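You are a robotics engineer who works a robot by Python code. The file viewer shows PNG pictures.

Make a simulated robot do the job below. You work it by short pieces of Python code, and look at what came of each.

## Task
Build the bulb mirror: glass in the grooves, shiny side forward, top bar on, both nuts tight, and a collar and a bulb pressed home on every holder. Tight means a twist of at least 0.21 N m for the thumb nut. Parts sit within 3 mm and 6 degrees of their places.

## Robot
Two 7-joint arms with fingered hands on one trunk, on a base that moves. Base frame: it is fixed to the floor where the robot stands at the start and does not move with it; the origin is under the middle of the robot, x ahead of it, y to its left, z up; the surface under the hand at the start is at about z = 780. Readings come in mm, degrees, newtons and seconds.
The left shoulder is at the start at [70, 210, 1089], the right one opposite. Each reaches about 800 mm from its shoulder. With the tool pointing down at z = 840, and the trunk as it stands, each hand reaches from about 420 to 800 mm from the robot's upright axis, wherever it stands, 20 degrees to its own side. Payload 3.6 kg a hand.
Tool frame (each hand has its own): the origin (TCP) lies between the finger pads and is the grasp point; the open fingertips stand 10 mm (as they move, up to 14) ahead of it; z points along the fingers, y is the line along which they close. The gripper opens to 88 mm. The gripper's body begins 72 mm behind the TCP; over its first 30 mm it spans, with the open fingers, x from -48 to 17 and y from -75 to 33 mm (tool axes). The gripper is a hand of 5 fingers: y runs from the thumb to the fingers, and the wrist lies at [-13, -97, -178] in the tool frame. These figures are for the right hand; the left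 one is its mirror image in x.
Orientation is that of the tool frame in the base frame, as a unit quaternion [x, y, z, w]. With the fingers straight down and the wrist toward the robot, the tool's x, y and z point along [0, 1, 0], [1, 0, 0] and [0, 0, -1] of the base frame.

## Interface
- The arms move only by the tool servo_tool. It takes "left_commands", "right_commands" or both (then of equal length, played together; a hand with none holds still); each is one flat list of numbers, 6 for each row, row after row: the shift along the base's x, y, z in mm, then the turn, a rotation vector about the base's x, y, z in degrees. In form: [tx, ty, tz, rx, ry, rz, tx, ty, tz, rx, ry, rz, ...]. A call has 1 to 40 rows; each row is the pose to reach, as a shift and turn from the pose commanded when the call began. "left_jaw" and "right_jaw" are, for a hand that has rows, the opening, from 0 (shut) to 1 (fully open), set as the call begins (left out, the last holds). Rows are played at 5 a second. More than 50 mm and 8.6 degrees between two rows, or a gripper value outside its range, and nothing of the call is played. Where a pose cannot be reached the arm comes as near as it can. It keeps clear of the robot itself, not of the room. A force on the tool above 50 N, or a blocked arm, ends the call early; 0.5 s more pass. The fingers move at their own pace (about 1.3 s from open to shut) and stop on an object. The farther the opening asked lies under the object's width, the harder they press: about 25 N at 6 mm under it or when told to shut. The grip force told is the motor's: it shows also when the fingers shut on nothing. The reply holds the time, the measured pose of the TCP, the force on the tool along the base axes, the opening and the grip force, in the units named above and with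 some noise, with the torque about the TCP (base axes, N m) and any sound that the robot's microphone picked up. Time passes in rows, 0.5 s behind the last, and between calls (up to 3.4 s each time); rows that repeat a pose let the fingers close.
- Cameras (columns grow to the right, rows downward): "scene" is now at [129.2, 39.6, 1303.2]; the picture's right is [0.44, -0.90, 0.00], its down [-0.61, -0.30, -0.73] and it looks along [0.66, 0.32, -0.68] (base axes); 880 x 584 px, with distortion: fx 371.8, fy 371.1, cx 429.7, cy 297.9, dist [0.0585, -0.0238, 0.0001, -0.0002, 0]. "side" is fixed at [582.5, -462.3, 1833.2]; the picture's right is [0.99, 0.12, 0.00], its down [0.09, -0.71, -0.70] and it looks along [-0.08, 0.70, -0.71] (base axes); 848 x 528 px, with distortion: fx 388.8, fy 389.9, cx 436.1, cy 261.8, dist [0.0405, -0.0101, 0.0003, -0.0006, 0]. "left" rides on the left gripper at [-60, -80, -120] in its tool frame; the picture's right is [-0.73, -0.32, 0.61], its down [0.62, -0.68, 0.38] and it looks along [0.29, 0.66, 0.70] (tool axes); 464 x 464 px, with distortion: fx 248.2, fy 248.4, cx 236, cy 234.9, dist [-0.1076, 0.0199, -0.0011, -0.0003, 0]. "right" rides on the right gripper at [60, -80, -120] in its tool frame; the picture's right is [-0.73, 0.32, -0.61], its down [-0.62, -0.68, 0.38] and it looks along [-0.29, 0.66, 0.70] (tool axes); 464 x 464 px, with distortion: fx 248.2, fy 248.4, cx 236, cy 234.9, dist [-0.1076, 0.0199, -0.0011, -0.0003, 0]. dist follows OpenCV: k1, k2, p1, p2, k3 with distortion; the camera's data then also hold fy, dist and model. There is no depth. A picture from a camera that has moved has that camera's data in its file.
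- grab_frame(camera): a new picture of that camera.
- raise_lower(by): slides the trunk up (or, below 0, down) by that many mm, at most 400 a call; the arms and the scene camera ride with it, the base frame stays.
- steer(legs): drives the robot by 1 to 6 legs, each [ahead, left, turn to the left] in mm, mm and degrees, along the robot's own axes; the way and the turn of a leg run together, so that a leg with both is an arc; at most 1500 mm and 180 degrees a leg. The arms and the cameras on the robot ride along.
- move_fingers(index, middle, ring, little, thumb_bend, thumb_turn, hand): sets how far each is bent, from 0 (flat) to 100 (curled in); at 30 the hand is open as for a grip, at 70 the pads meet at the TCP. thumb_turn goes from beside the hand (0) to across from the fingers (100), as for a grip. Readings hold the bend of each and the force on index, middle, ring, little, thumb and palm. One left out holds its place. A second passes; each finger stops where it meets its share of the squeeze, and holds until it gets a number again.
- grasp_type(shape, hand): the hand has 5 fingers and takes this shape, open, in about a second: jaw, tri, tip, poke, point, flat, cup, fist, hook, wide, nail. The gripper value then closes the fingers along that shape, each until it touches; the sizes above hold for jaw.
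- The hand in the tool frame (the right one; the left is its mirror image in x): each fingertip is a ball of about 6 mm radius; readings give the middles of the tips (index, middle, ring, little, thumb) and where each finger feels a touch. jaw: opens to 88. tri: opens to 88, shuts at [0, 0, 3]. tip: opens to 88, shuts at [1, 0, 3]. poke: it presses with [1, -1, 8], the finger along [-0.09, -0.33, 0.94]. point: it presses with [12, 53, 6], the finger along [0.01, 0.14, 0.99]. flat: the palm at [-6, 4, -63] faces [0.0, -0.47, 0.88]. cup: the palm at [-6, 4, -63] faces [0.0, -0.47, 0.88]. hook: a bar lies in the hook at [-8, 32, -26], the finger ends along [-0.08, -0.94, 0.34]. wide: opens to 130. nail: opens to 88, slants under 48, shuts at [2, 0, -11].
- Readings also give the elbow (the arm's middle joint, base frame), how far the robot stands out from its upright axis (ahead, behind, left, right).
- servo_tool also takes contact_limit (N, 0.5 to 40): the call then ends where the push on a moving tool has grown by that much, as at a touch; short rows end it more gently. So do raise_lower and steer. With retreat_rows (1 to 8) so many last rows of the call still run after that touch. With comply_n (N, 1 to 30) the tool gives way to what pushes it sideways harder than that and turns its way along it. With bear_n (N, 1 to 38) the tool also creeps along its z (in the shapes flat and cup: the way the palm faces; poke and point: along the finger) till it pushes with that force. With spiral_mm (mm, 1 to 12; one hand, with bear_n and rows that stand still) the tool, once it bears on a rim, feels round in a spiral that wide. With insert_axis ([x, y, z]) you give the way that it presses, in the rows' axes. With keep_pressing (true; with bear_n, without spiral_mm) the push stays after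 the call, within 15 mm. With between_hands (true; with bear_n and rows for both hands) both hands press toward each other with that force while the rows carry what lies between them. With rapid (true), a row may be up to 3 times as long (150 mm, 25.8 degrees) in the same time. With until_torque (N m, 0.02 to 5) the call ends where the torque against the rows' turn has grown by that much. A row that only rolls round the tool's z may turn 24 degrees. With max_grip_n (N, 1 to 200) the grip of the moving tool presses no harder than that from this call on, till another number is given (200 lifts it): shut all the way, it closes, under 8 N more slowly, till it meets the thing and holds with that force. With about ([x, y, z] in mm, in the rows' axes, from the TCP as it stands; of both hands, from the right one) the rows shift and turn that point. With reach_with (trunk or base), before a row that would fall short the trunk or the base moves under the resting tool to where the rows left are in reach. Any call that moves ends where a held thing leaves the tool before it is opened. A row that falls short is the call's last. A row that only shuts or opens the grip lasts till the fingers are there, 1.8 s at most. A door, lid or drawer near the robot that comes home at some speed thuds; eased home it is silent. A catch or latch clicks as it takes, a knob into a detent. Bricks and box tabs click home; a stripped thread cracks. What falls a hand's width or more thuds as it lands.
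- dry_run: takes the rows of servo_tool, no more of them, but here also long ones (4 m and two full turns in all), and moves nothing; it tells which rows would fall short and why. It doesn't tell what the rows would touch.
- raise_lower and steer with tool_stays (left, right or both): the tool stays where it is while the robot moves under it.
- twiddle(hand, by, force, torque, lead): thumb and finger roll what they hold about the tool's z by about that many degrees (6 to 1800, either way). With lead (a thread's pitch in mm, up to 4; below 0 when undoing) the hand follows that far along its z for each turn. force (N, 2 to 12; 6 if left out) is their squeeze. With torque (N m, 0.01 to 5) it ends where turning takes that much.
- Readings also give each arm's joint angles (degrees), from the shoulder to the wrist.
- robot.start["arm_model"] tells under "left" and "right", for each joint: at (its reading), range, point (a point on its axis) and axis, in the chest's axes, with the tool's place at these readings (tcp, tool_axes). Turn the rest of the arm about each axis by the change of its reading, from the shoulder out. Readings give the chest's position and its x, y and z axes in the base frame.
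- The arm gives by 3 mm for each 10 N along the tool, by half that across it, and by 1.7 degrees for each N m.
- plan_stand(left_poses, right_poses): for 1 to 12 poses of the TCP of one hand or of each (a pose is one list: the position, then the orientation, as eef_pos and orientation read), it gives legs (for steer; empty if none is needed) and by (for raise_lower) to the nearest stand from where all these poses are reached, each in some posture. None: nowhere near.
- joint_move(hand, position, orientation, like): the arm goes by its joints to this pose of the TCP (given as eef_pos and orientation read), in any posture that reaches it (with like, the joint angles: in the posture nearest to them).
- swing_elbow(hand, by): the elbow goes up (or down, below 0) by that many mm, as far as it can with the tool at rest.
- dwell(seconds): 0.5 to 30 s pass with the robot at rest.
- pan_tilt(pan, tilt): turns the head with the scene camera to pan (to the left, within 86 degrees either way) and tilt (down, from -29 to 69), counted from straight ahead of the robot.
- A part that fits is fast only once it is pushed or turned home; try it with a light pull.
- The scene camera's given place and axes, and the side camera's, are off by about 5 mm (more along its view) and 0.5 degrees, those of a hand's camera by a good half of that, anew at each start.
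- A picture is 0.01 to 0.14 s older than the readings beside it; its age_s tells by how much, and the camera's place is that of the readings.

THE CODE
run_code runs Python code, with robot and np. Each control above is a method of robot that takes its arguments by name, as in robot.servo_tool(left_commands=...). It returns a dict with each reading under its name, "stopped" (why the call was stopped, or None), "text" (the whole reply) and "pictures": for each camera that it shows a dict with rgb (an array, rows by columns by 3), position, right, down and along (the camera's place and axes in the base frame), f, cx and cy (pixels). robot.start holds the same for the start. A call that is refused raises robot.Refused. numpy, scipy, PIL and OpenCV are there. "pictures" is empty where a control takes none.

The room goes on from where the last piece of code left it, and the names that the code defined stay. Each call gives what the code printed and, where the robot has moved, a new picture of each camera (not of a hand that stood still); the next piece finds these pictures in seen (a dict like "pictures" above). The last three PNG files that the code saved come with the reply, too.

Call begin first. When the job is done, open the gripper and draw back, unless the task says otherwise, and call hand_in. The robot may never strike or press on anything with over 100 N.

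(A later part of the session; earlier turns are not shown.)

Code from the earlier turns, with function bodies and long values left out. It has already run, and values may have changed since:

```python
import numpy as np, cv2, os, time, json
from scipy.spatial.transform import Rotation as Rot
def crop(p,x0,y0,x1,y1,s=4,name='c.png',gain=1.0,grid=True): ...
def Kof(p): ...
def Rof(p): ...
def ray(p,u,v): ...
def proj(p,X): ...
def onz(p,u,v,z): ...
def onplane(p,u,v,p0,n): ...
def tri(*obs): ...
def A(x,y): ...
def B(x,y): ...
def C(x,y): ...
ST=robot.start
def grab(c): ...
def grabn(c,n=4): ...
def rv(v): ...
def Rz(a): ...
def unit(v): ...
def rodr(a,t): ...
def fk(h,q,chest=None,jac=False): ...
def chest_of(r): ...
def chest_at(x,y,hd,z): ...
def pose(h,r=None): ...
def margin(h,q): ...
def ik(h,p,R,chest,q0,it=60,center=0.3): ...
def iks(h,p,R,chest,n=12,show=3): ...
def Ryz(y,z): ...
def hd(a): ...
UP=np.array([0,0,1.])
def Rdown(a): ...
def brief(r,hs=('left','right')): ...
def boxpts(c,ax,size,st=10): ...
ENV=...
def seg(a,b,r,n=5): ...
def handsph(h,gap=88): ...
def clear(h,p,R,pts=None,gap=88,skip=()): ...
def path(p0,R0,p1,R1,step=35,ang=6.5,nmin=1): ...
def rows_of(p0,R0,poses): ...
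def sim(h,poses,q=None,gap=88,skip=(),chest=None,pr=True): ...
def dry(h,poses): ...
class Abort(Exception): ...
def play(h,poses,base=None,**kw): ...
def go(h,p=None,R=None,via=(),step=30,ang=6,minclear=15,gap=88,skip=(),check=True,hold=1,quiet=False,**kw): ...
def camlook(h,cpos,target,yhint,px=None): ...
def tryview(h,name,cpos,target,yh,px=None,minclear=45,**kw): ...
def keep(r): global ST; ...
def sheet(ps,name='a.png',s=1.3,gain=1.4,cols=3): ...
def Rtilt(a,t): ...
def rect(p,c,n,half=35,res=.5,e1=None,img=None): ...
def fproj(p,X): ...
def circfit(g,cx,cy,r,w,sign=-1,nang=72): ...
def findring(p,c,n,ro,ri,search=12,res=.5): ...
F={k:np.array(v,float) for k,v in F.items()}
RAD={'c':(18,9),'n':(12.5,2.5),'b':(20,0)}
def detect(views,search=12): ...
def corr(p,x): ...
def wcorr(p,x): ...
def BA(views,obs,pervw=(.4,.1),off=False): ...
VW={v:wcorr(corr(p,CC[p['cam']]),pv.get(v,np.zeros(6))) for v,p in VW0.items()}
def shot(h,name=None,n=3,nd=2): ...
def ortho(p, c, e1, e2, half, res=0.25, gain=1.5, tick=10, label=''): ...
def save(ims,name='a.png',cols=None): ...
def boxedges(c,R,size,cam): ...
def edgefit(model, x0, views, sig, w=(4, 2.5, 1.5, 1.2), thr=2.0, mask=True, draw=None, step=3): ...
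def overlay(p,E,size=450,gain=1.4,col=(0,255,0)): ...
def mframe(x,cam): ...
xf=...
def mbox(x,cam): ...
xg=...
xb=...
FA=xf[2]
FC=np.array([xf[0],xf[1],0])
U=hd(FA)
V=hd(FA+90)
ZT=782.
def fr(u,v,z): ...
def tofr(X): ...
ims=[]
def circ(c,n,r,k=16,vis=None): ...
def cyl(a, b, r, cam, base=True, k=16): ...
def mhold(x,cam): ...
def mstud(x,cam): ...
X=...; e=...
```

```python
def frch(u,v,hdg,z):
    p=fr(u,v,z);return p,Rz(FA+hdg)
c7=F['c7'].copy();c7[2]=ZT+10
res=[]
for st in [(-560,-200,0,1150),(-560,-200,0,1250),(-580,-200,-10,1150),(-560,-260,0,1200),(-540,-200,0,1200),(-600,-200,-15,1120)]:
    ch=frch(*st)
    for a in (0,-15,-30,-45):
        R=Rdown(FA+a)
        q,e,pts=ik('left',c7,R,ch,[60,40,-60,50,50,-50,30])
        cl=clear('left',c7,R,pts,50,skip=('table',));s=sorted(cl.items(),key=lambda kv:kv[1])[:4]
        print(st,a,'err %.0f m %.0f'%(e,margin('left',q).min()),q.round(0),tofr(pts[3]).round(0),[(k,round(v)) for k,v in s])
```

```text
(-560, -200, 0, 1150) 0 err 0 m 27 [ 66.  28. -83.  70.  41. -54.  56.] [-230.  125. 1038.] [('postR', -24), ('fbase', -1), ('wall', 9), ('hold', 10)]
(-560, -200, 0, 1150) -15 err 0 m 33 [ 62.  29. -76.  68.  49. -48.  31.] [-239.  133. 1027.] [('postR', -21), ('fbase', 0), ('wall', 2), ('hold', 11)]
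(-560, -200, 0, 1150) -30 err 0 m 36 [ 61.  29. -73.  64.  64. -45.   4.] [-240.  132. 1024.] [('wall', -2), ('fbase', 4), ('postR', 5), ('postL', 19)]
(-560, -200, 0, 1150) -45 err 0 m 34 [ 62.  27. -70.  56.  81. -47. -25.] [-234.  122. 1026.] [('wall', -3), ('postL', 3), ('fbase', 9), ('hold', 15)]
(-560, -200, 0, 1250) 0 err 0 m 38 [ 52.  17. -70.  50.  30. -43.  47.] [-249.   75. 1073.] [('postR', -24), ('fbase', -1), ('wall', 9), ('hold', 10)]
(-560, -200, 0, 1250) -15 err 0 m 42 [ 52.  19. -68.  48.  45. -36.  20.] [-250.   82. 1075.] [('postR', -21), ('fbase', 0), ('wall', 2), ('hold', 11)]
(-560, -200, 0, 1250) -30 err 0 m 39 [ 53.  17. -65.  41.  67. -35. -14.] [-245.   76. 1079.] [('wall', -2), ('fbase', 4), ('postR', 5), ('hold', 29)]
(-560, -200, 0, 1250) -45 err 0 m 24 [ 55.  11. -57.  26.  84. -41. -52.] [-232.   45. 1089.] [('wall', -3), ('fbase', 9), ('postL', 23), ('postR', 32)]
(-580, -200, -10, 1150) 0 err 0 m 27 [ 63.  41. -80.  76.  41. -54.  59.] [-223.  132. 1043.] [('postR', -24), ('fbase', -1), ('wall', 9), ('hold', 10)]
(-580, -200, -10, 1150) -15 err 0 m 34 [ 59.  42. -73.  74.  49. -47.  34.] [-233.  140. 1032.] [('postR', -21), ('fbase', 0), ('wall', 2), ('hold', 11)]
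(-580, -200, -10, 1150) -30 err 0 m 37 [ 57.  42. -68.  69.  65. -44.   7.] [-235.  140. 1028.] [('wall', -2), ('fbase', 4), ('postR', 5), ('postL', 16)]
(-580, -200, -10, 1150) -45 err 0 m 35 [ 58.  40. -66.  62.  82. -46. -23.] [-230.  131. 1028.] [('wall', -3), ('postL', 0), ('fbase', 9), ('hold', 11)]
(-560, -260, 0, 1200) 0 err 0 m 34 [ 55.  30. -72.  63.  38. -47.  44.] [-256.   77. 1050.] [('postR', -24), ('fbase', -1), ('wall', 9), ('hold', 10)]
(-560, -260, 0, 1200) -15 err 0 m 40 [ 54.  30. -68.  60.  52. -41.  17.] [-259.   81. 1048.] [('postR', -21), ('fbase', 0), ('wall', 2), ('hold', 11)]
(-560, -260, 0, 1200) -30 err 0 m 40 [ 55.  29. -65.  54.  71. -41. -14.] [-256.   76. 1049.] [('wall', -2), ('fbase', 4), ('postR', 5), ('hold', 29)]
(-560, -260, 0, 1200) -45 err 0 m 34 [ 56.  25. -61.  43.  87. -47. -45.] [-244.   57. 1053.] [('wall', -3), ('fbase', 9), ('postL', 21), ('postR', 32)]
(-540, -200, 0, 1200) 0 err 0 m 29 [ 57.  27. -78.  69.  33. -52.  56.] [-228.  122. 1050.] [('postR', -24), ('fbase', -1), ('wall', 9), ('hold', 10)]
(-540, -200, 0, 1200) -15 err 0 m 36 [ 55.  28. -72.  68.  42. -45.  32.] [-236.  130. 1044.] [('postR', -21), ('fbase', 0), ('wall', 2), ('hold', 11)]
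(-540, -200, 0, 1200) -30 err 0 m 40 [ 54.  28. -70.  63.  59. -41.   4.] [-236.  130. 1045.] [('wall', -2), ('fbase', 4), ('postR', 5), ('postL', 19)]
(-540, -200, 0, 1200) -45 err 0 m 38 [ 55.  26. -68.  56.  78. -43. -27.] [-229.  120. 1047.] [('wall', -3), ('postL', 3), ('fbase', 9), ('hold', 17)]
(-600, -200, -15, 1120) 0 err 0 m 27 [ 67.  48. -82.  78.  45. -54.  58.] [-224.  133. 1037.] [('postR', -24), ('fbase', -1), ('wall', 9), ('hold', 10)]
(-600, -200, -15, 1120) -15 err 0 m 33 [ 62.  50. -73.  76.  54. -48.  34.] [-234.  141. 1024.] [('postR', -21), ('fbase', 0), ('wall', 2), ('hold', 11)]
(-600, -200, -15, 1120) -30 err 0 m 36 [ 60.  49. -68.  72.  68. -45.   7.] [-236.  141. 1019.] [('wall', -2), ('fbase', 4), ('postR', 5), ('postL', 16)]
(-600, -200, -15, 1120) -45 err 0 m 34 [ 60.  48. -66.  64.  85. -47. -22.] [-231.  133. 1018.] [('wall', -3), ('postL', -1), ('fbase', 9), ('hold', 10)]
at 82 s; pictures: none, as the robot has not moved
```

```python
for sh in ('nail','tip'):
    r=keep(robot.grasp_type(shape=sh,hand='left'));print(sh,r['left_fingertips'],r['left_bend'])
    for j in (.57,.42,.3):
        r=keep(robot.servo_tool(left_commands=[0]*6*3,left_jaw=j));print(j,r['left_finger_gap'],r['left_fingertips'],r['left_bend'])
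    VW['sh_'+sh]=grab('left')
sheet([VW['sh_'+s] for s in ('tip','nail')],cols=2,s=2)
def handsph(h,gap=88):
    s=[];y=gap/2+6;sh=ST[h+'_shape'];n={'tri':2,'tip':1,'nail':1}.get(sh,4)
    for i,(x,z) in enumerate(((5,2),(-9,3),(-23,0),(-36,-14))):
        xk=(8,-9,-25,-39)[i]
        if i<n: s+=seg((x,y,z),(x,y*.45+26,-35),7,5)+seg((x,y*.45+26,-35),(xk,15,-85),10,5)
        else: s+=seg((x,-6,-45),(x,22,-36),8,3)+seg((x,22,-36),(xk,24,-60),9,3)+seg((xk,24,-60),(xk,15,-85),10,3)
    s+=seg((0,-y,1),(0,-y*.3-30,-50),8,6)+seg((0,-y*.3-30,-50),(0,-48,-100),15,4)+seg((-14,0,-100),(-14,-60,-140),34,4)+seg((-14,-60,-140),(-13,-97,-178),45,3)+seg((60,-85,-127),(25,-85,-150),26,3)
    s=np.array(s,float)
    if h=='left': s[:,0]*=-1
    return s
for st in [(-560,-260,0,1200),(-560,-320,0,1150),(-580,-280,-8,1150)]:
    ch=frch(*st)
    for a,t in ((-40,8),(-45,12),(-55,12),(-55,18),(-65,15)):
        R=Rdown(FA+a)@rv([0,t,0])
        q,e,pts=ik('left',c7,R,ch,[60,40,-60,50,50,-50,30])
        cl=clear('left',c7,R,pts,50,skip=('table',));s=sorted(cl.items(),key=lambda kv:kv[1])[:4]
        print(st,a,t,'zU %.2f'%(R[:,2]@U),'err %.0f m %.0f'%(e,margin('left',q).min()),q.round(0),tofr(pts[3]).round(0),[(k,round(v)) for k,v in s])
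```

```text
nail [[-0.4, 46.0, 3.3], [7.2, -2.6, -36.6], [21.2, -6.4, -45.4], [30.1, -7.2, -51.7], [-0.1, -48.1, 0.7]] [33.0, 91.0, 95.0, 96.0, 34.0, 98.0]
0.57 50.5 [[0.1, 30.2, -8.2], [6.9, -3.6, -38.8], [21.2, -6.4, -45.4], [30.6, -6.9, -51.5], [-0.7, -30.8, -9.5]] [53.0, 93.0, 95.0, 96.0, 38.0, 100.0]
0.42 37.5 [[-0.6, 24.6, -11.2], [6.8, -2.6, -39.8], [21.2, -6.4, -45.4], [30.6, -6.9, -51.5], [-1.0, -24.5, -11.8]] [62.0, 93.0, 95.0, 96.0, 41.0, 100.0]
0.3 25.8 [[-1.0, 18.9, -11.2], [6.8, -2.6, -39.8], [21.2, -6.4, -45.4], [30.6, -6.9, -51.5], [-2.1, -19.4, -11.4]] [69.0, 93.0, 95.0, 96.0, 50.0, 100.0]
tip [[0.4, 48.8, 1.6], [6.8, -2.6, -39.8], [21.2, -6.4, -45.4], [30.6, -6.9, -51.5], [-1.3, -49.2, 1.9]] [32.0, 93.0, 95.0, 96.0, 34.0, 98.0]
0.57 50.5 [[-1.0, 31.9, 2.8], [6.8, -2.6, -39.8], [21.2, -6.4, -45.4], [30.6, -6.9, -51.5], [0.0, -32.0, 3.2]] [47.0, 93.0, 95.0, 96.0, 46.0, 100.0]
0.42 36.7 [[-0.4, 24.2, 3.4], [7.4, -3.1, -38.9], [21.2, -6.4, -45.4], [29.7, -7.0, -52.2], [-0.1, -24.8, 3.6]] [54.0, 93.0, 95.0, 96.0, 54.0, 100.0]
0.3 28.7 [[-0.3, 18.4, 2.0], [6.9, -3.2, -39.9], [21.7, -5.2, -47.3], [29.7, -7.0, -52.2], [0.1, -18.4, 1.7]] [58.0, 93.0, 95.0, 96.0, 57.0, 100.0]
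(-560, -260, 0, 1200) -40 8 zU 0.09 err 0 m 42 [ 55.  30. -67.  56.  69. -39. -23.] [-257.   79. 1050.] [('fbase', 4), ('wall', 10), ('postR', 11), ('hold', 29)]
(-560, -260, 0, 1200) -45 12 zU 0.15 err 0 m 43 [ 55.  31. -67.  57.  69. -38. -28.] [-259.   82. 1049.] [('fbase', 5), ('wall', 14), ('postR', 16), ('hold', 32)]
(-560, -260, 0, 1200) -55 12 zU 0.17 err 0 m 40 [ 55.  29. -64.  52.  81. -41. -50.] [-255.   75. 1049.] [('fbase', 7), ('wall', 13), ('postL', 30), ('postR', 36)]
(-560, -260, 0, 1200) -55 18 zU 0.25 err 0 m 45 [ 54.  32. -67.  59.  72. -36. -42.] [-263.   87. 1047.] [('fbase', 4), ('wall', 18), ('postR', 30), ('postL', 41)]
(-560, -260, 0, 1200) -65 15 zU 0.23 err 0 m 37 [ 54.  28. -62.  49.  87. -44. -67.] [-254.   71. 1048.] [('fbase', 8), ('wall', 17), ('postL', 25), ('hold', 35)]
(-560, -320, 0, 1150) -40 8 zU 0.09 err 0 m 37 [ 59.  39. -67.  61.  77. -44. -28.] [-268.   61. 1028.] [('fbase', 4), ('wall', 10), ('postR', 11), ('hold', 29)]
(-560, -320, 0, 1150) -45 12 zU 0.15 err 0 m 38 [ 58.  39. -67.  62.  77. -43. -34.] [-270.   63. 1027.] [('fbase', 5), ('wall', 14), ('postR', 16), ('hold', 32)]
(-560, -320, 0, 1150) -55 12 zU 0.17 err 0 m 34 [ 58.  38. -65.  57.  88. -47. -53.] [-265.   56. 1027.] [('fbase', 7), ('wall', 13), ('postL', 36), ('postR', 36)]
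(-560, -320, 0, 1150) -55 18 zU 0.25 err 0 m 40 [ 57.  40. -66.  64.  80. -41. -48.] [-275.   67. 1024.] [('fbase', 4), ('wall', 18), ('postR', 30), ('hold', 45)]
(-560, -320, 0, 1150) -65 15 zU 0.23 err 0 m 32 [ 59.  37. -63.  54.  94. -49. -69.] [-262.   52. 1026.] [('fbase', 8), ('wall', 17), ('postL', 29), ('hold', 40)]
(-580, -280, -8, 1150) -40 8 zU 0.09 err 0 m 39 [ 56.  46. -65.  66.  73. -42. -20.] [-258.   90. 1031.] [('fbase', 4), ('wall', 10), ('postR', 11), ('hold', 29)]
(-580, -280, -8, 1150) -45 12 zU 0.15 err 0 m 40 [ 55.  47. -66.  68.  73. -41. -25.] [-260.   92. 1031.] [('fbase', 5), ('wall', 14), ('postR', 16), ('hold', 32)]
(-580, -280, -8, 1150) -55 12 zU 0.17 err 0 m 37 [ 55.  45. -63.  63.  85. -44. -45.] [-257.   87. 1029.] [('fbase', 7), ('wall', 13), ('postL', 27), ('postR', 36)]
(-580, -280, -8, 1150) -55 18 zU 0.25 err 0 m 42 [ 54.  47. -65.  69.  76. -39. -39.] [-265.   96. 1028.] [('fbase', 4), ('wall', 18), ('postR', 30), ('postL', 38)]
(-580, -280, -8, 1150) -65 15 zU 0.23 err 0 m 35 [ 55.  45. -61.  60.  91. -46. -62.] [-256.   84. 1027.] [('fbase', 8), ('wall', 17), ('postL', 21), ('hold', 31)]
at 93 s; pictures: scene, left, side, a.png
```

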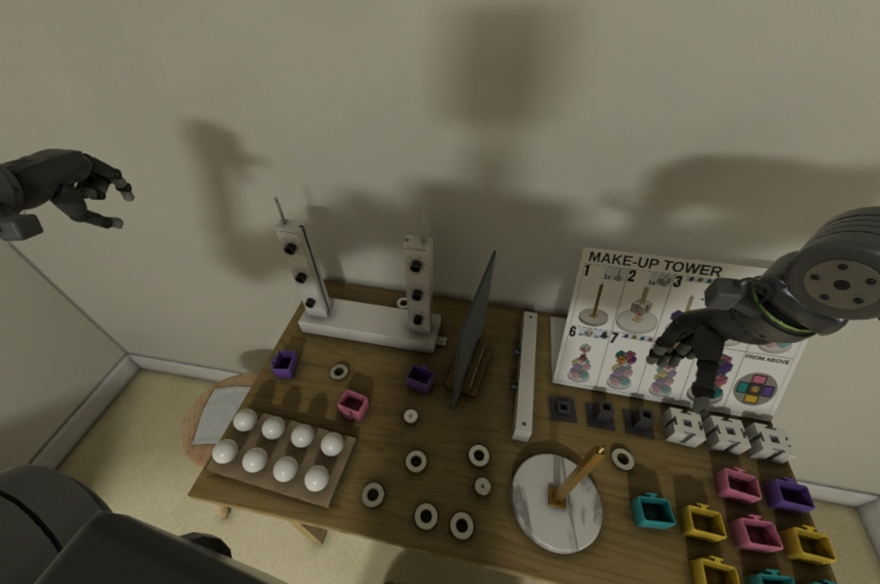

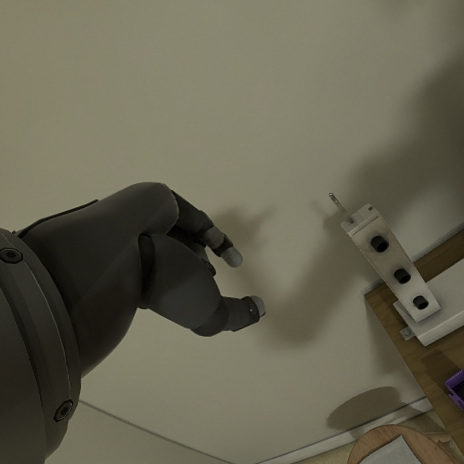

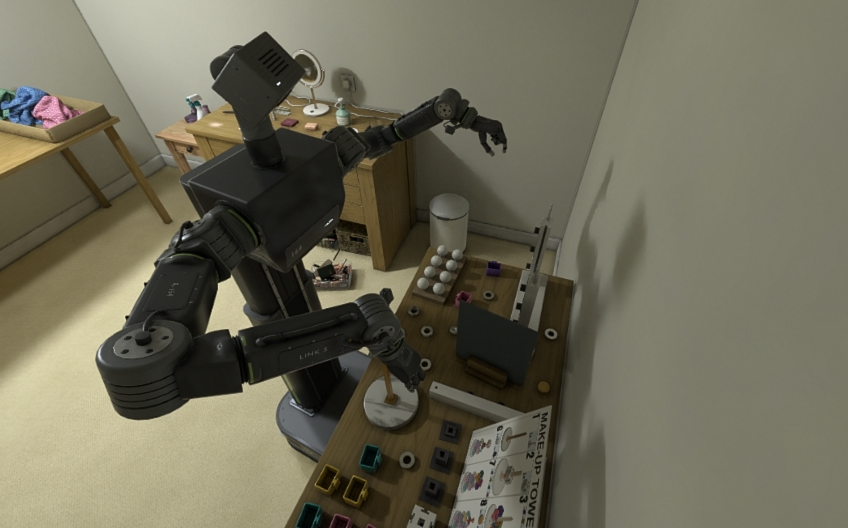

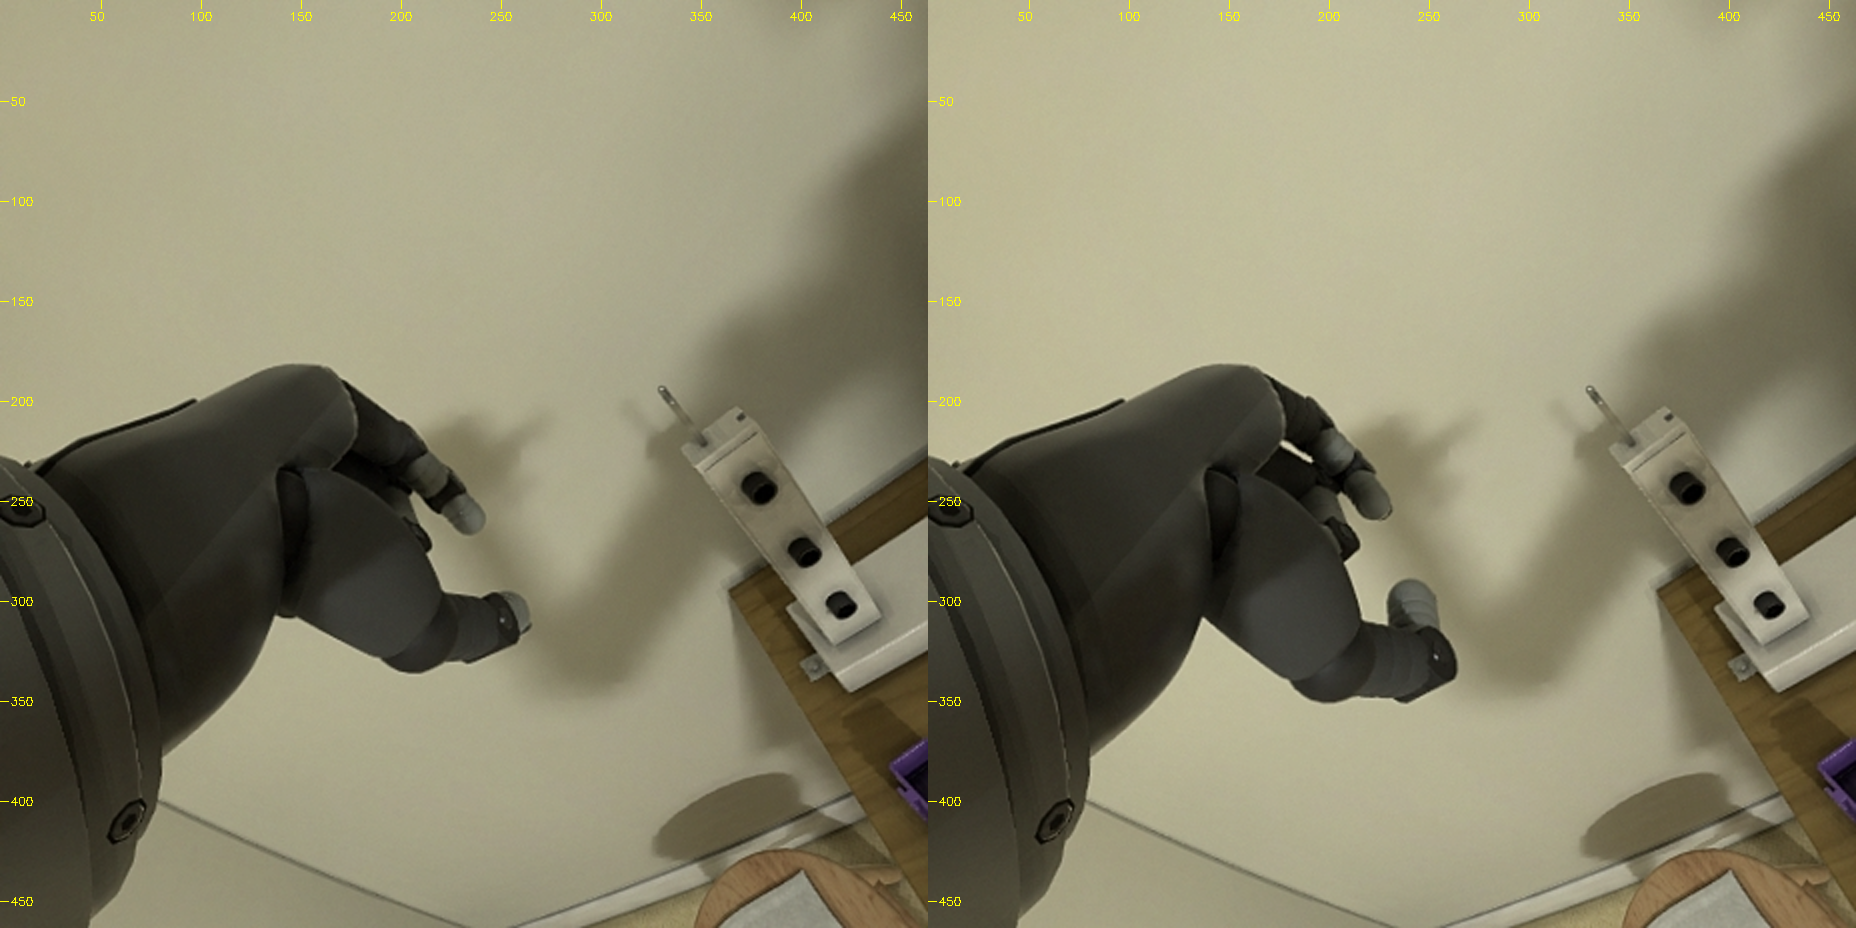

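```python
def quat(R): return [float(a) for a in Rot.from_matrix(R).as_quat()]
def jm(h,p,R,like):
    r=keep(robot.joint_move(hand=h,position=[float(a) for a in p],orientation=quat(R),like=[float(a) for a in like]));brief(r,(h,));return r
def relc(p,R=None):
    c,Rc=chest_of(ST);a=np.degrees(np.arctan2(Rc[1,0],Rc[0,0]));Rc=Rz(a)
    return (c+Rc@np.array(p,float),Rc@R)
def standto(u,v,hdg,**kw):
    c,Rc=chest_of(ST);a=np.degrees(np.arctan2(Rc[1,0],Rc[0,0]));d=Rz(a).T@(fr(u,v,0)-c);legs=[]
    if np.hypot(d[0],d[1])>3: legs.append([float(d[0]),float(d[1]),0])
    if abs(FA+hdg-a)>.7: legs.append([0,0,float(FA+hdg-a)])
    if legs: r=keep(robot.steer(legs=legs,**kw));print('stop',r['stopped'])
    c,Rc=chest_of(ST);print('stand',tofr(c),'hdg %.1f'%(np.degrees(np.arctan2(Rc[1,0],Rc[0,0]))-FA))
def trunk(z,**kw):
    d=z-ST['chest position'][2]
    if abs(d)>4: r=keep(robot.raise_lower(by=float(d),**kw));print('stop',r['stopped'],r['chest position'],r['trunk travel left (down, up)'])
trunk(1395)
pr,Rr=relc([430,-330,-10],Rtilt(0,45));iks('right',pr,Rr,chest_of(ST))
pl,Rl=fr(-170,90,1280),Rtilt(FA-30,25);iks('left',pl,Rl,chest_of(ST))
brief(ST)
```

```text
stop None [87.4, 246.4, 1393.2] [-930.0, 10.0]
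   none
   m24 [ 92. 110. -90. 120. 111. -32. -24.] elb [ 251.  726. 1391.] wr [ 519.  608. 1400.]
   m24 [ 34. 119. -53. 120.  -5.  15. 103.] elb [ 264.  701. 1511.] wr [ 519.  608. 1400.]
   m23 [ 23. 124. -48. 120.  26.  16.  75.] elb [ 274.  684. 1542.] wr [ 519.  608. 1400.]
t=94 stop=None
 L p=[ 637.9  622.4 1306.6] y=[0.893, -0.154, 0.424] z=[0.418, -0.072, -0.906] F=[0.3, 0.5, -0.5] T=[0.02, 0.02, -0.04] gap=29.0 gf=0.1 ff=[0.0, 0.0, 0.0, 0.1, 0.1, 0.1]
    q=[142, 125, -110, 120, 70, -63, 6] elb=[234, 702, 1268]
 R p=[ 446.2  -64.6 1194.6] y=[0.885, -0.102, -0.455] z=[-0.431, 0.192, -0.882] F=[-0.3, 0.7, 0.8] T=[-0.01, -0.03, -0.01] gap=87.4 gf=0.1 ff=[0.0, 0.0, 0.0, 0.0, 0.0, 0.0]
    q=[114, 51, -119, 114, 97, -63, 50] elb=[193, -250, 1468]
at 94 s; pictures: scene, right, left, side
```

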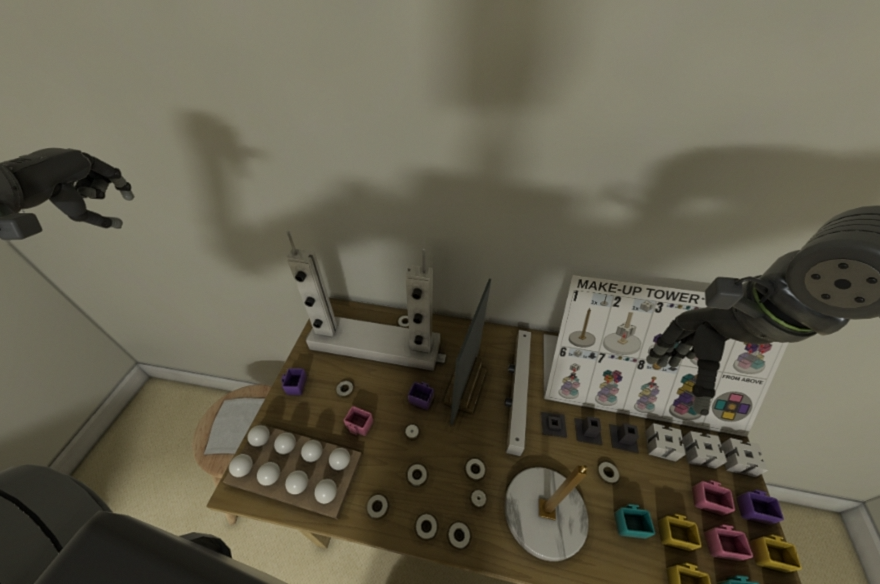

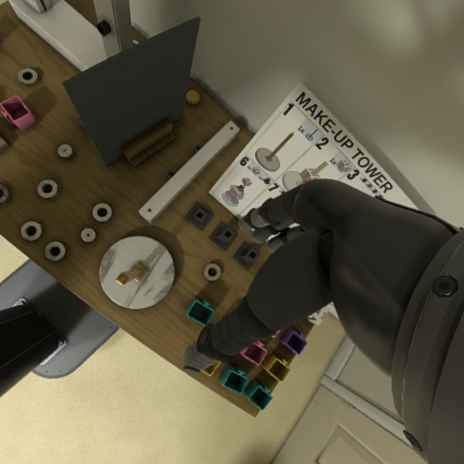

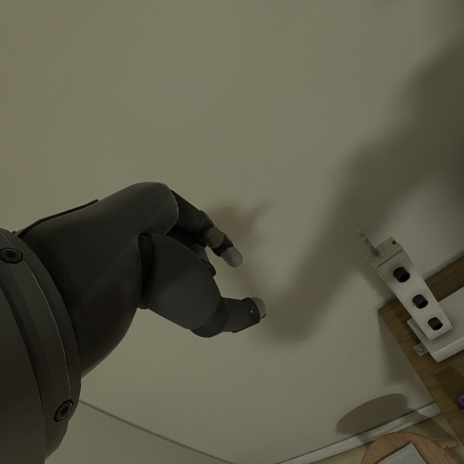

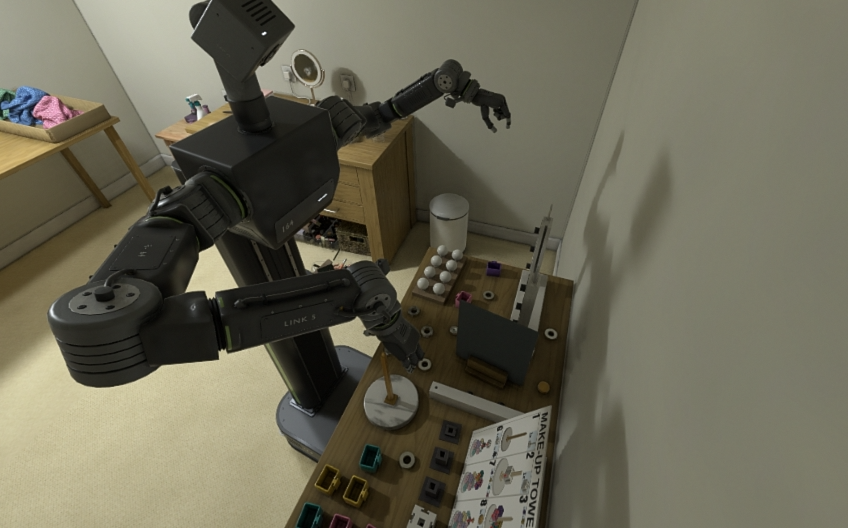

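```python
pr,Rr=relc([430,-520,-20],Rtilt(-15,20));iks('right',pr,Rr,chest_of(ST))
go('right',pr,Rr)
pl,Rl=fr(-130,0,1260),Rtilt(FA-40,10)
q,e,pts=ik('left',pl,Rl,chest_of(ST),[55,60,-65,90,70,-45,0]);print(q,e,pts[3])
ps=path(*pose('left'),pl,Rl);sim('left',ps);print(dry('left',ps)['text'])
```

```text
m29 [ 59. 113. -47. 115.  80. -45.  32.] elb [ -94. -222. 1463.] wr [ 181. -313. 1507.]
   m20 [ 145.   -1.  111.  115.  -74.  -61. -110.] elb [ 245.  -59. 1639.] wr [ 181. -313. 1507.]
   m8 [-36.  74.  70. 115.  68. -73.  23.] elb [ -50. -251. 1339.] wr [ 181. -313. 1507.]
  sim err 0 margin 6 [('pole', 183), ('glass', 299), ('wall', 320)] q [105. 105. -80. 115.  73. -62.  27.] elb [ -75. -243. 1384.]
  arrived err 3.3 mm 0.4 deg
t=98 stop=None
 R p=[ 313.8 -391.7 1375.6] y=[0.773, -0.538, 0.336] z=[0.275, -0.194, -0.942] F=[-0.2, -0.3, -0.1] T=[0.01, 0.03, 0.0] gap=87.4 gf=0.1 ff=[0.0, 0.0, 0.0, 0.0, 0.0, 0.0]
    q=[133, 105, -101, 114, 70, -70, 23] elb=[-57, -248, 1356]
[ 59.7  87.5 -54.  114.6  96.2 -49.   -6.6] 2.6212357379462487e-13 [ 365.2  691.7 1388.3]
  sim err 0 margin 24 [('studR', 178), ('studL', 192), ('postR', 204)] q [ 107.   88. -102.  115.   98.  -47.   -7.] elb [ 364.  692. 1397.]
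every row is in reach
left fingertips at the last pose, as now bent (base frame): [[665.0, 379.0, 1259.0], [653.0, 407.0, 1298.0], [661.0, 418.0, 1304.0], [667.0, 425.0, 1309.0], [641.0, 410.0, 1254.0]]
at 98 s; pictures: scene, right, side
```

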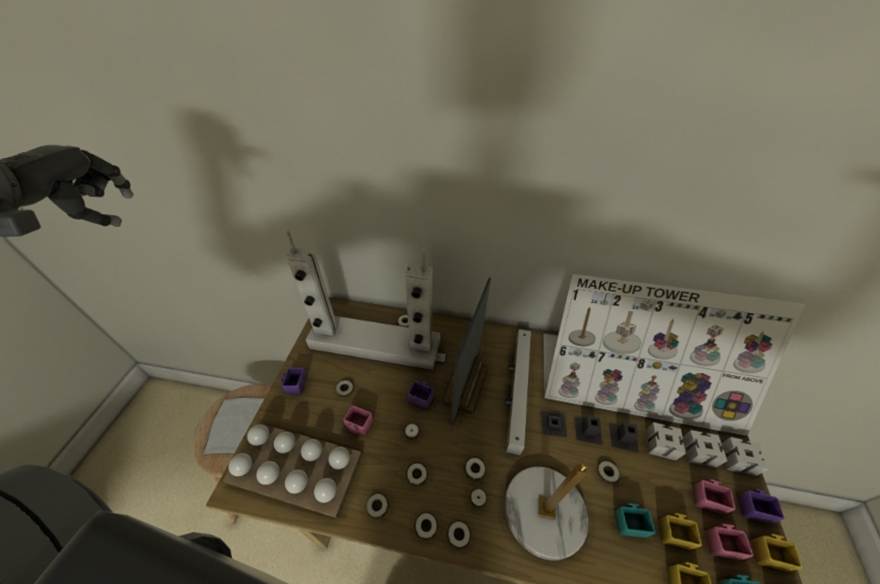

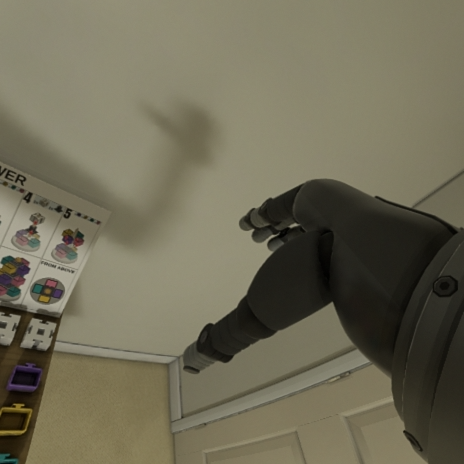

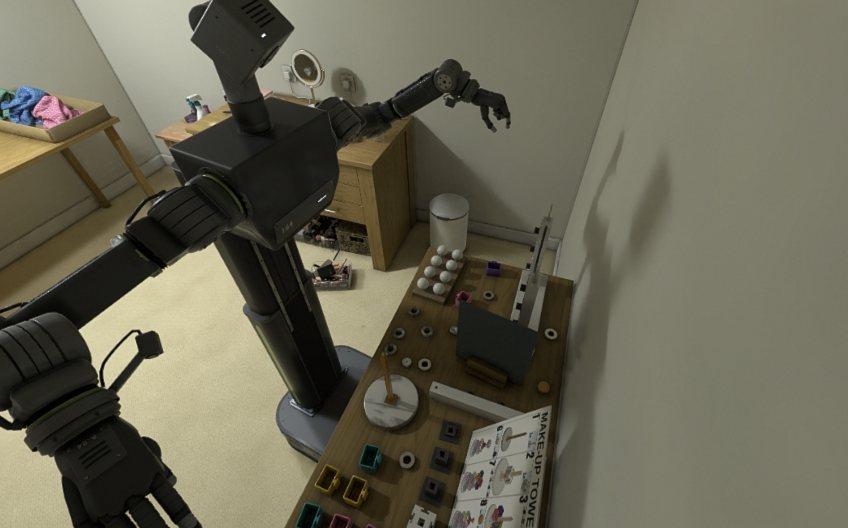

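```python
go('left',pl,Rl)
standto(-570,-300,-3)
p=shot('left','A1');brief(ST,('left',))
def regcheck(p,keys=None,search=8):
    out=[]
    for k,c in F.items():
        if keys and k not in keys: continue
        cc=(c-p['position'])@Rof(p)
        if cc[2]<50 or np.hypot(cc[0],cc[1])/cc[2]>1.4: continue
        n=UP if k[0]!='b' else unit(p['position']-c)
        d=findring(p,c,n,*RAD[k[0]],search=search)
        if d['ok']: out.append((k,d['X']-c))
    print('  reg',[(k,v.round(1).tolist()) for k,v in out]);return dict(out)
RAD={'c':(19.2,10.2),'n':(13.9,2.5),'b':(19.8,0)}
regcheck(p)
edgefit(mframe,xf,[p],[3,3,1,.01,.01,.01,.01,.01],w=(2.5,1.5,1.2),draw='a.png')
```

```text
sim err 0 margin 23 [('studR', 178), ('studL', 193), ('postR', 204)] q [ 105.   88. -100.  115.   98.  -47.   -7.] elb [ 364.  692. 1397.]
  arrived err 0.8 mm 0.2 deg
t=101 stop=None
 L p=[ 652.8  394.1 1260. ] y=[0.609, -0.774, 0.176] z=[0.111, -0.137, -0.984] F=[-0.3, 0.1, -0.5] T=[-0.01, 0.02, 0.02] gap=29.0 gf=0.1 ff=[0.1, 0.0, 0.0, 0.0, 0.0, 0.0]
    q=[134, 88, -130, 115, 98, -46, -7] elb=[364, 693, 1402]
stop None
stand [-571.6 -299.7 1392.4] hdg -3.0
t=105 stop=None
 L p=[ 712.   390.  1260.4] y=[0.676, -0.716, 0.174] z=[0.121, -0.126, -0.985] F=[0.2, 0.0, 0.6] T=[-0.01, -0.01, -0.02] gap=29.0 gf=0.1 ff=[0.1, 0.1, 0.0, 0.0, 0.0, 0.0]
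    q=[134, 88, -130, 115, 98, -46, -7] elb=[395, 663, 1404]
  reg [('c6', [1.0, 1.7, 0.0]), ('c7', [1.4, 1.5, 0.0])]
edgefit n [625] med 0.17 x [781.75, 368.22, -11.92, 1081.95, 49.49, 29.42, 250.16, 822.46]
at 105 s; pictures: scene, right, left, side, a.png
```

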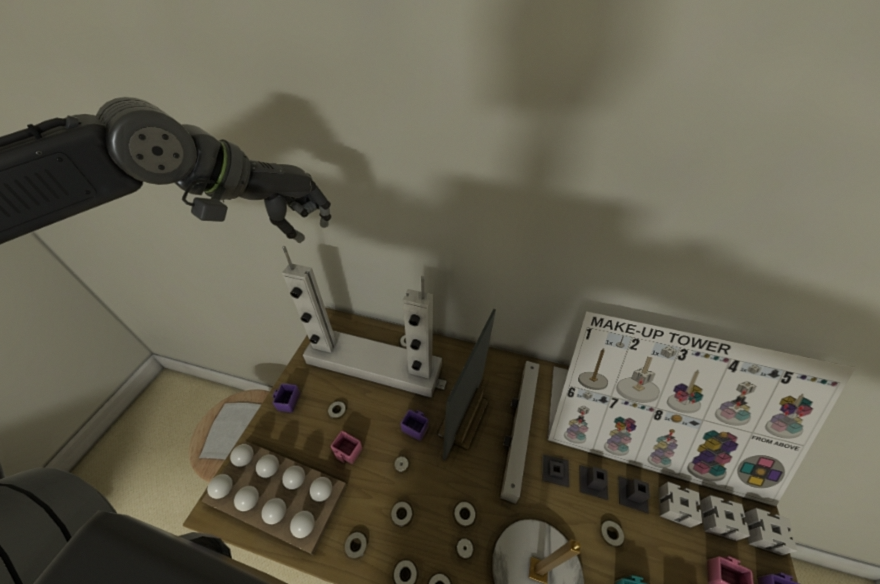

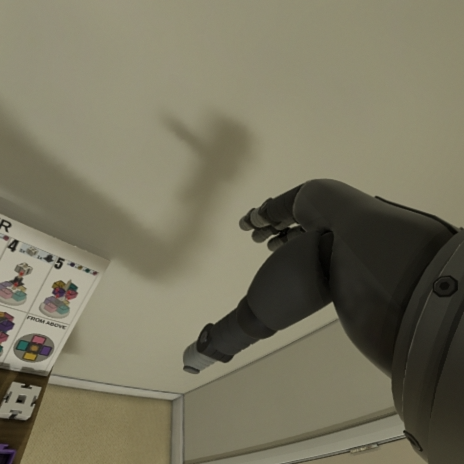

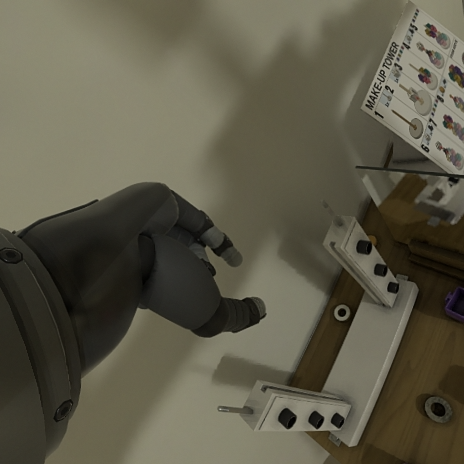

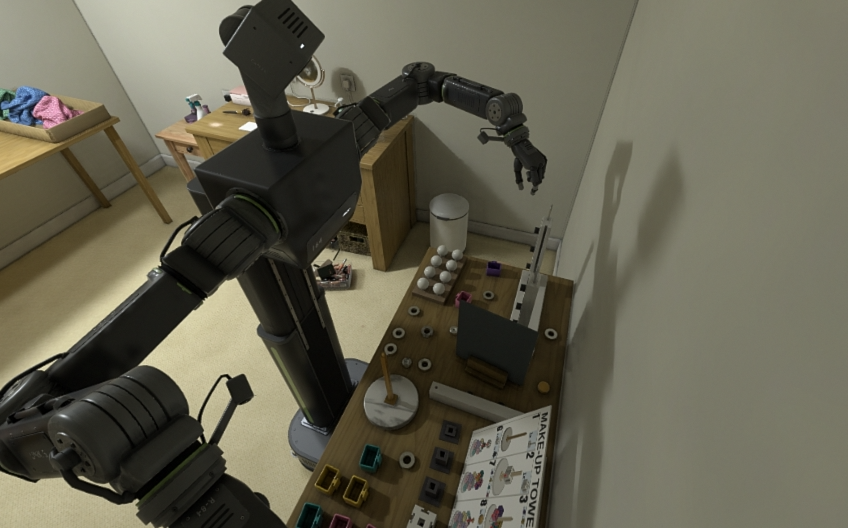

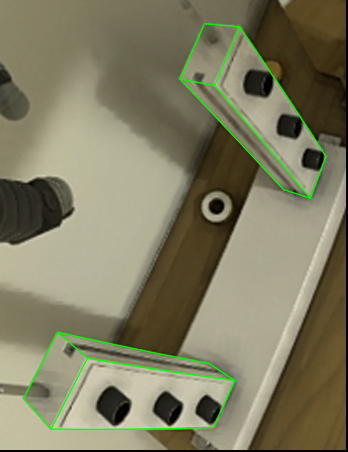

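```python
def shiftmap(dx,dy,dyaw=0,dz=0):
    global FC,FA,U,V,ZT
    R=Rz(dyaw);c=FC.copy();d=np.array([dx,dy,dz]);T=lambda X:(np.array(X)-c)@R.T+c+d
    for k in F: F[k]=T(F[k])
    for k in ENV: ENV[k]=T(ENV[k])
    for b in (xg,xb): b[:3]=T(b[:3]);b[3]+=dyaw
    FC=c+np.array([dx,dy,0]);FA+=dyaw;U=hd(FA);V=hd(FA+90);xf[0],xf[1],xf[2]=FC[0],FC[1],FA
    print('map',FC.round(2).tolist(),round(FA,2))
shiftmap(1.4,1.5,-.08)
R7=Rdown(FA-58)@rv([0,14,0])
go('left',fr(60,-55,1190),R7,gap=50,left_jaw=.6)
print(sim('left',[(fr(60,-55,995),R7)],chest=(chest_of(ST)[0]-UP*195,chest_of(ST)[1]),gap=50))
q=ST['left_joint angles']
sim('left',path(fr(60,-55,995),R7,F['c7']+UP*40,R7),chest=(chest_of(ST)[0]-UP*195,chest_of(ST)[1]),gap=50)
```

```text
map [781.48, 368.18, 0.0] -11.88
  sim err 0 margin 23 [('wall', 49), ('studR', 90), ('postR', 114)] q [  96.   55. -104.   82.  104.  -43.  -38.] elb [ 531.  551. 1407.]
  arrived err 2.2 mm 0.2 deg
t=106 stop=None
 L p=[ 827.5  301.4 1188.4] y=[0.343, -0.939, 0.002] z=[0.228, 0.081, -0.97] F=[0.1, -0.3, -0.6] T=[0.0, -0.01, 0.02] gap=50.3 gf=0.0 ff=[0.0, 0.1, 0.0, 0.1, 0.0, 0.0]
    q=[107, 53, -120, 84, 114, -36, -40] elb=[535, 548, 1436]
  sim err 0 margin 32 [('postR', 21), ('wall', 49), ('studR', 52)] q [ 104.   54. -115.   83.  111.  -39.  -40.] elb [ 533.  547. 1232.]
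(np.float64(21.017756236893007), np.float64(5.022927948894416e-13), array([ 103.5,   53.7, -115.4,   82.8,  111.3,  -38.7,  -40. ]))
  sim err 0 margin 32 [('wall', 16), ('fbase', 20), ('postR', 24)] q [ 72.  42. -96.  58. 112. -33. -58.] elb [ 555.  490. 1119.]
at 107 s; pictures: scene, left, side
```

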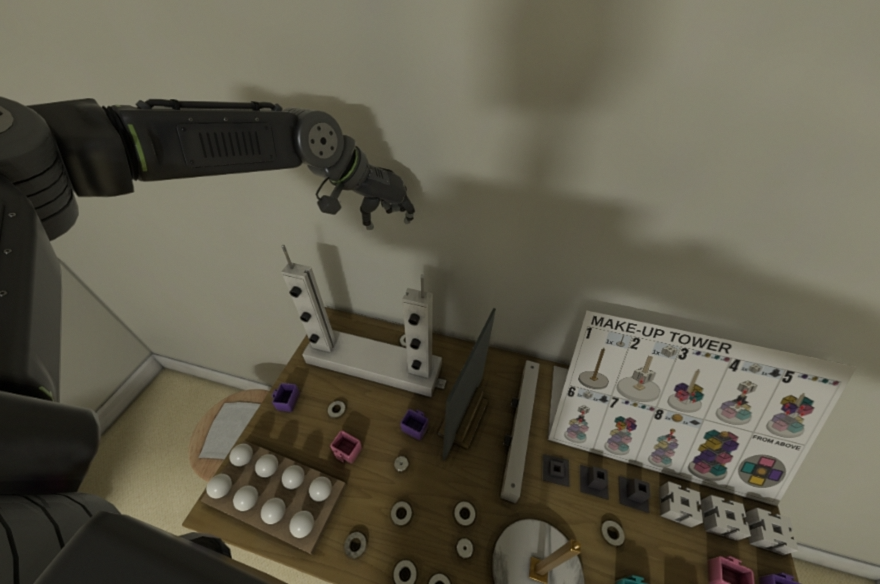

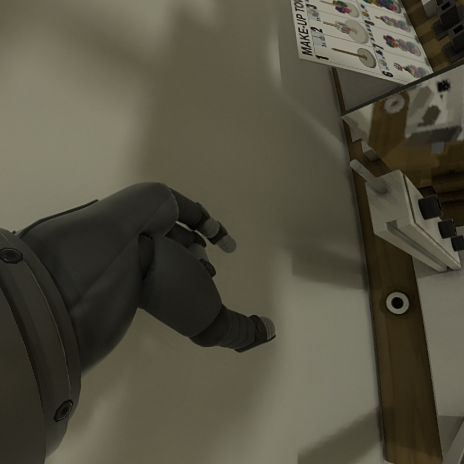

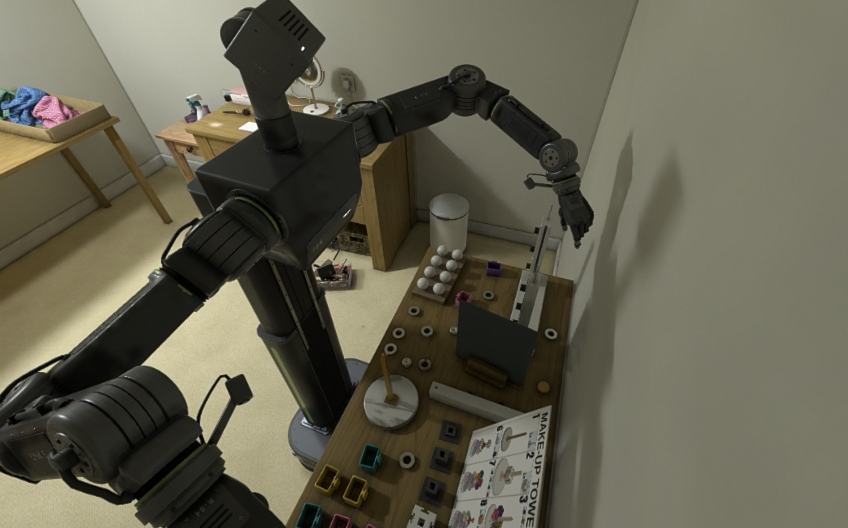

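```python
go('left',fr(70,-40,1190),R7,gap=50,quiet=True)
trunk(1200)
brief(ST)
go('left',F['c7']+UP*55-U*5,R7,via=[(fr(75,-45,900),R7)],gap=50,step=15,minclear=10,contact_limit=6)
p=shot('left','A2');regcheck(p)
crop(p,0,0,464,464,2.5,'a.png',1.4)
```

```text
stop None [161.0, 189.5, 1203.5] [-738.0, 202.0]
t=110 stop=None
 L p=[ 842.7  313.9 1002.8] y=[0.345, -0.939, 0.005] z=[0.228, 0.079, -0.97] F=[0.0, 0.3, 0.8] T=[0.03, 0.0, 0.02] gap=50.3 gf=0.1 ff=[0.0, 0.1, 0.0, 0.0, 0.0, 0.1]
    q=[104, 53, -117, 79, 117, -39, -46] elb=[534, 545, 1242]
 R p=[ 445.2 -423.8 1185.9] y=[0.819, -0.463, 0.338] z=[0.293, -0.169, -0.941] F=[-0.3, 0.4, -0.2] T=[0.01, 0.0, 0.0] gap=87.4 gf=0.0 ff=[0.0, 0.0, 0.0, 0.0, 0.1, 0.1]
    q=[138, 105, -105, 115, 69, -71, 23] elb=[65, -315, 1156]
  sim err 0 margin 34 [('postL', 19), ('wall', 20), ('fbase', 25)] q [ 69.  43. -88.  61. 103. -36. -54.] elb [ 548.  500. 1118.]
  arrived err 1.1 mm 0.4 deg
t=117 stop=None
 L p=[854.8 291.6 847.8] y=[0.346, -0.938, -0.007] z=[0.224, 0.09, -0.97] F=[-0.1, -0.5, 0.7] T=[0.02, 0.01, -0.03] gap=50.3 gf=0.1 ff=[0.0, 0.1, 0.0, 0.0, 0.0, 0.0]
    q=[81, 42, -111, 62, 121, -27, -59] elb=[557, 493, 1155]
  reg [('c7', [-2.0, -1.3, 0.0])]
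at 118 s; pictures: scene, right, left, side, a.png
```

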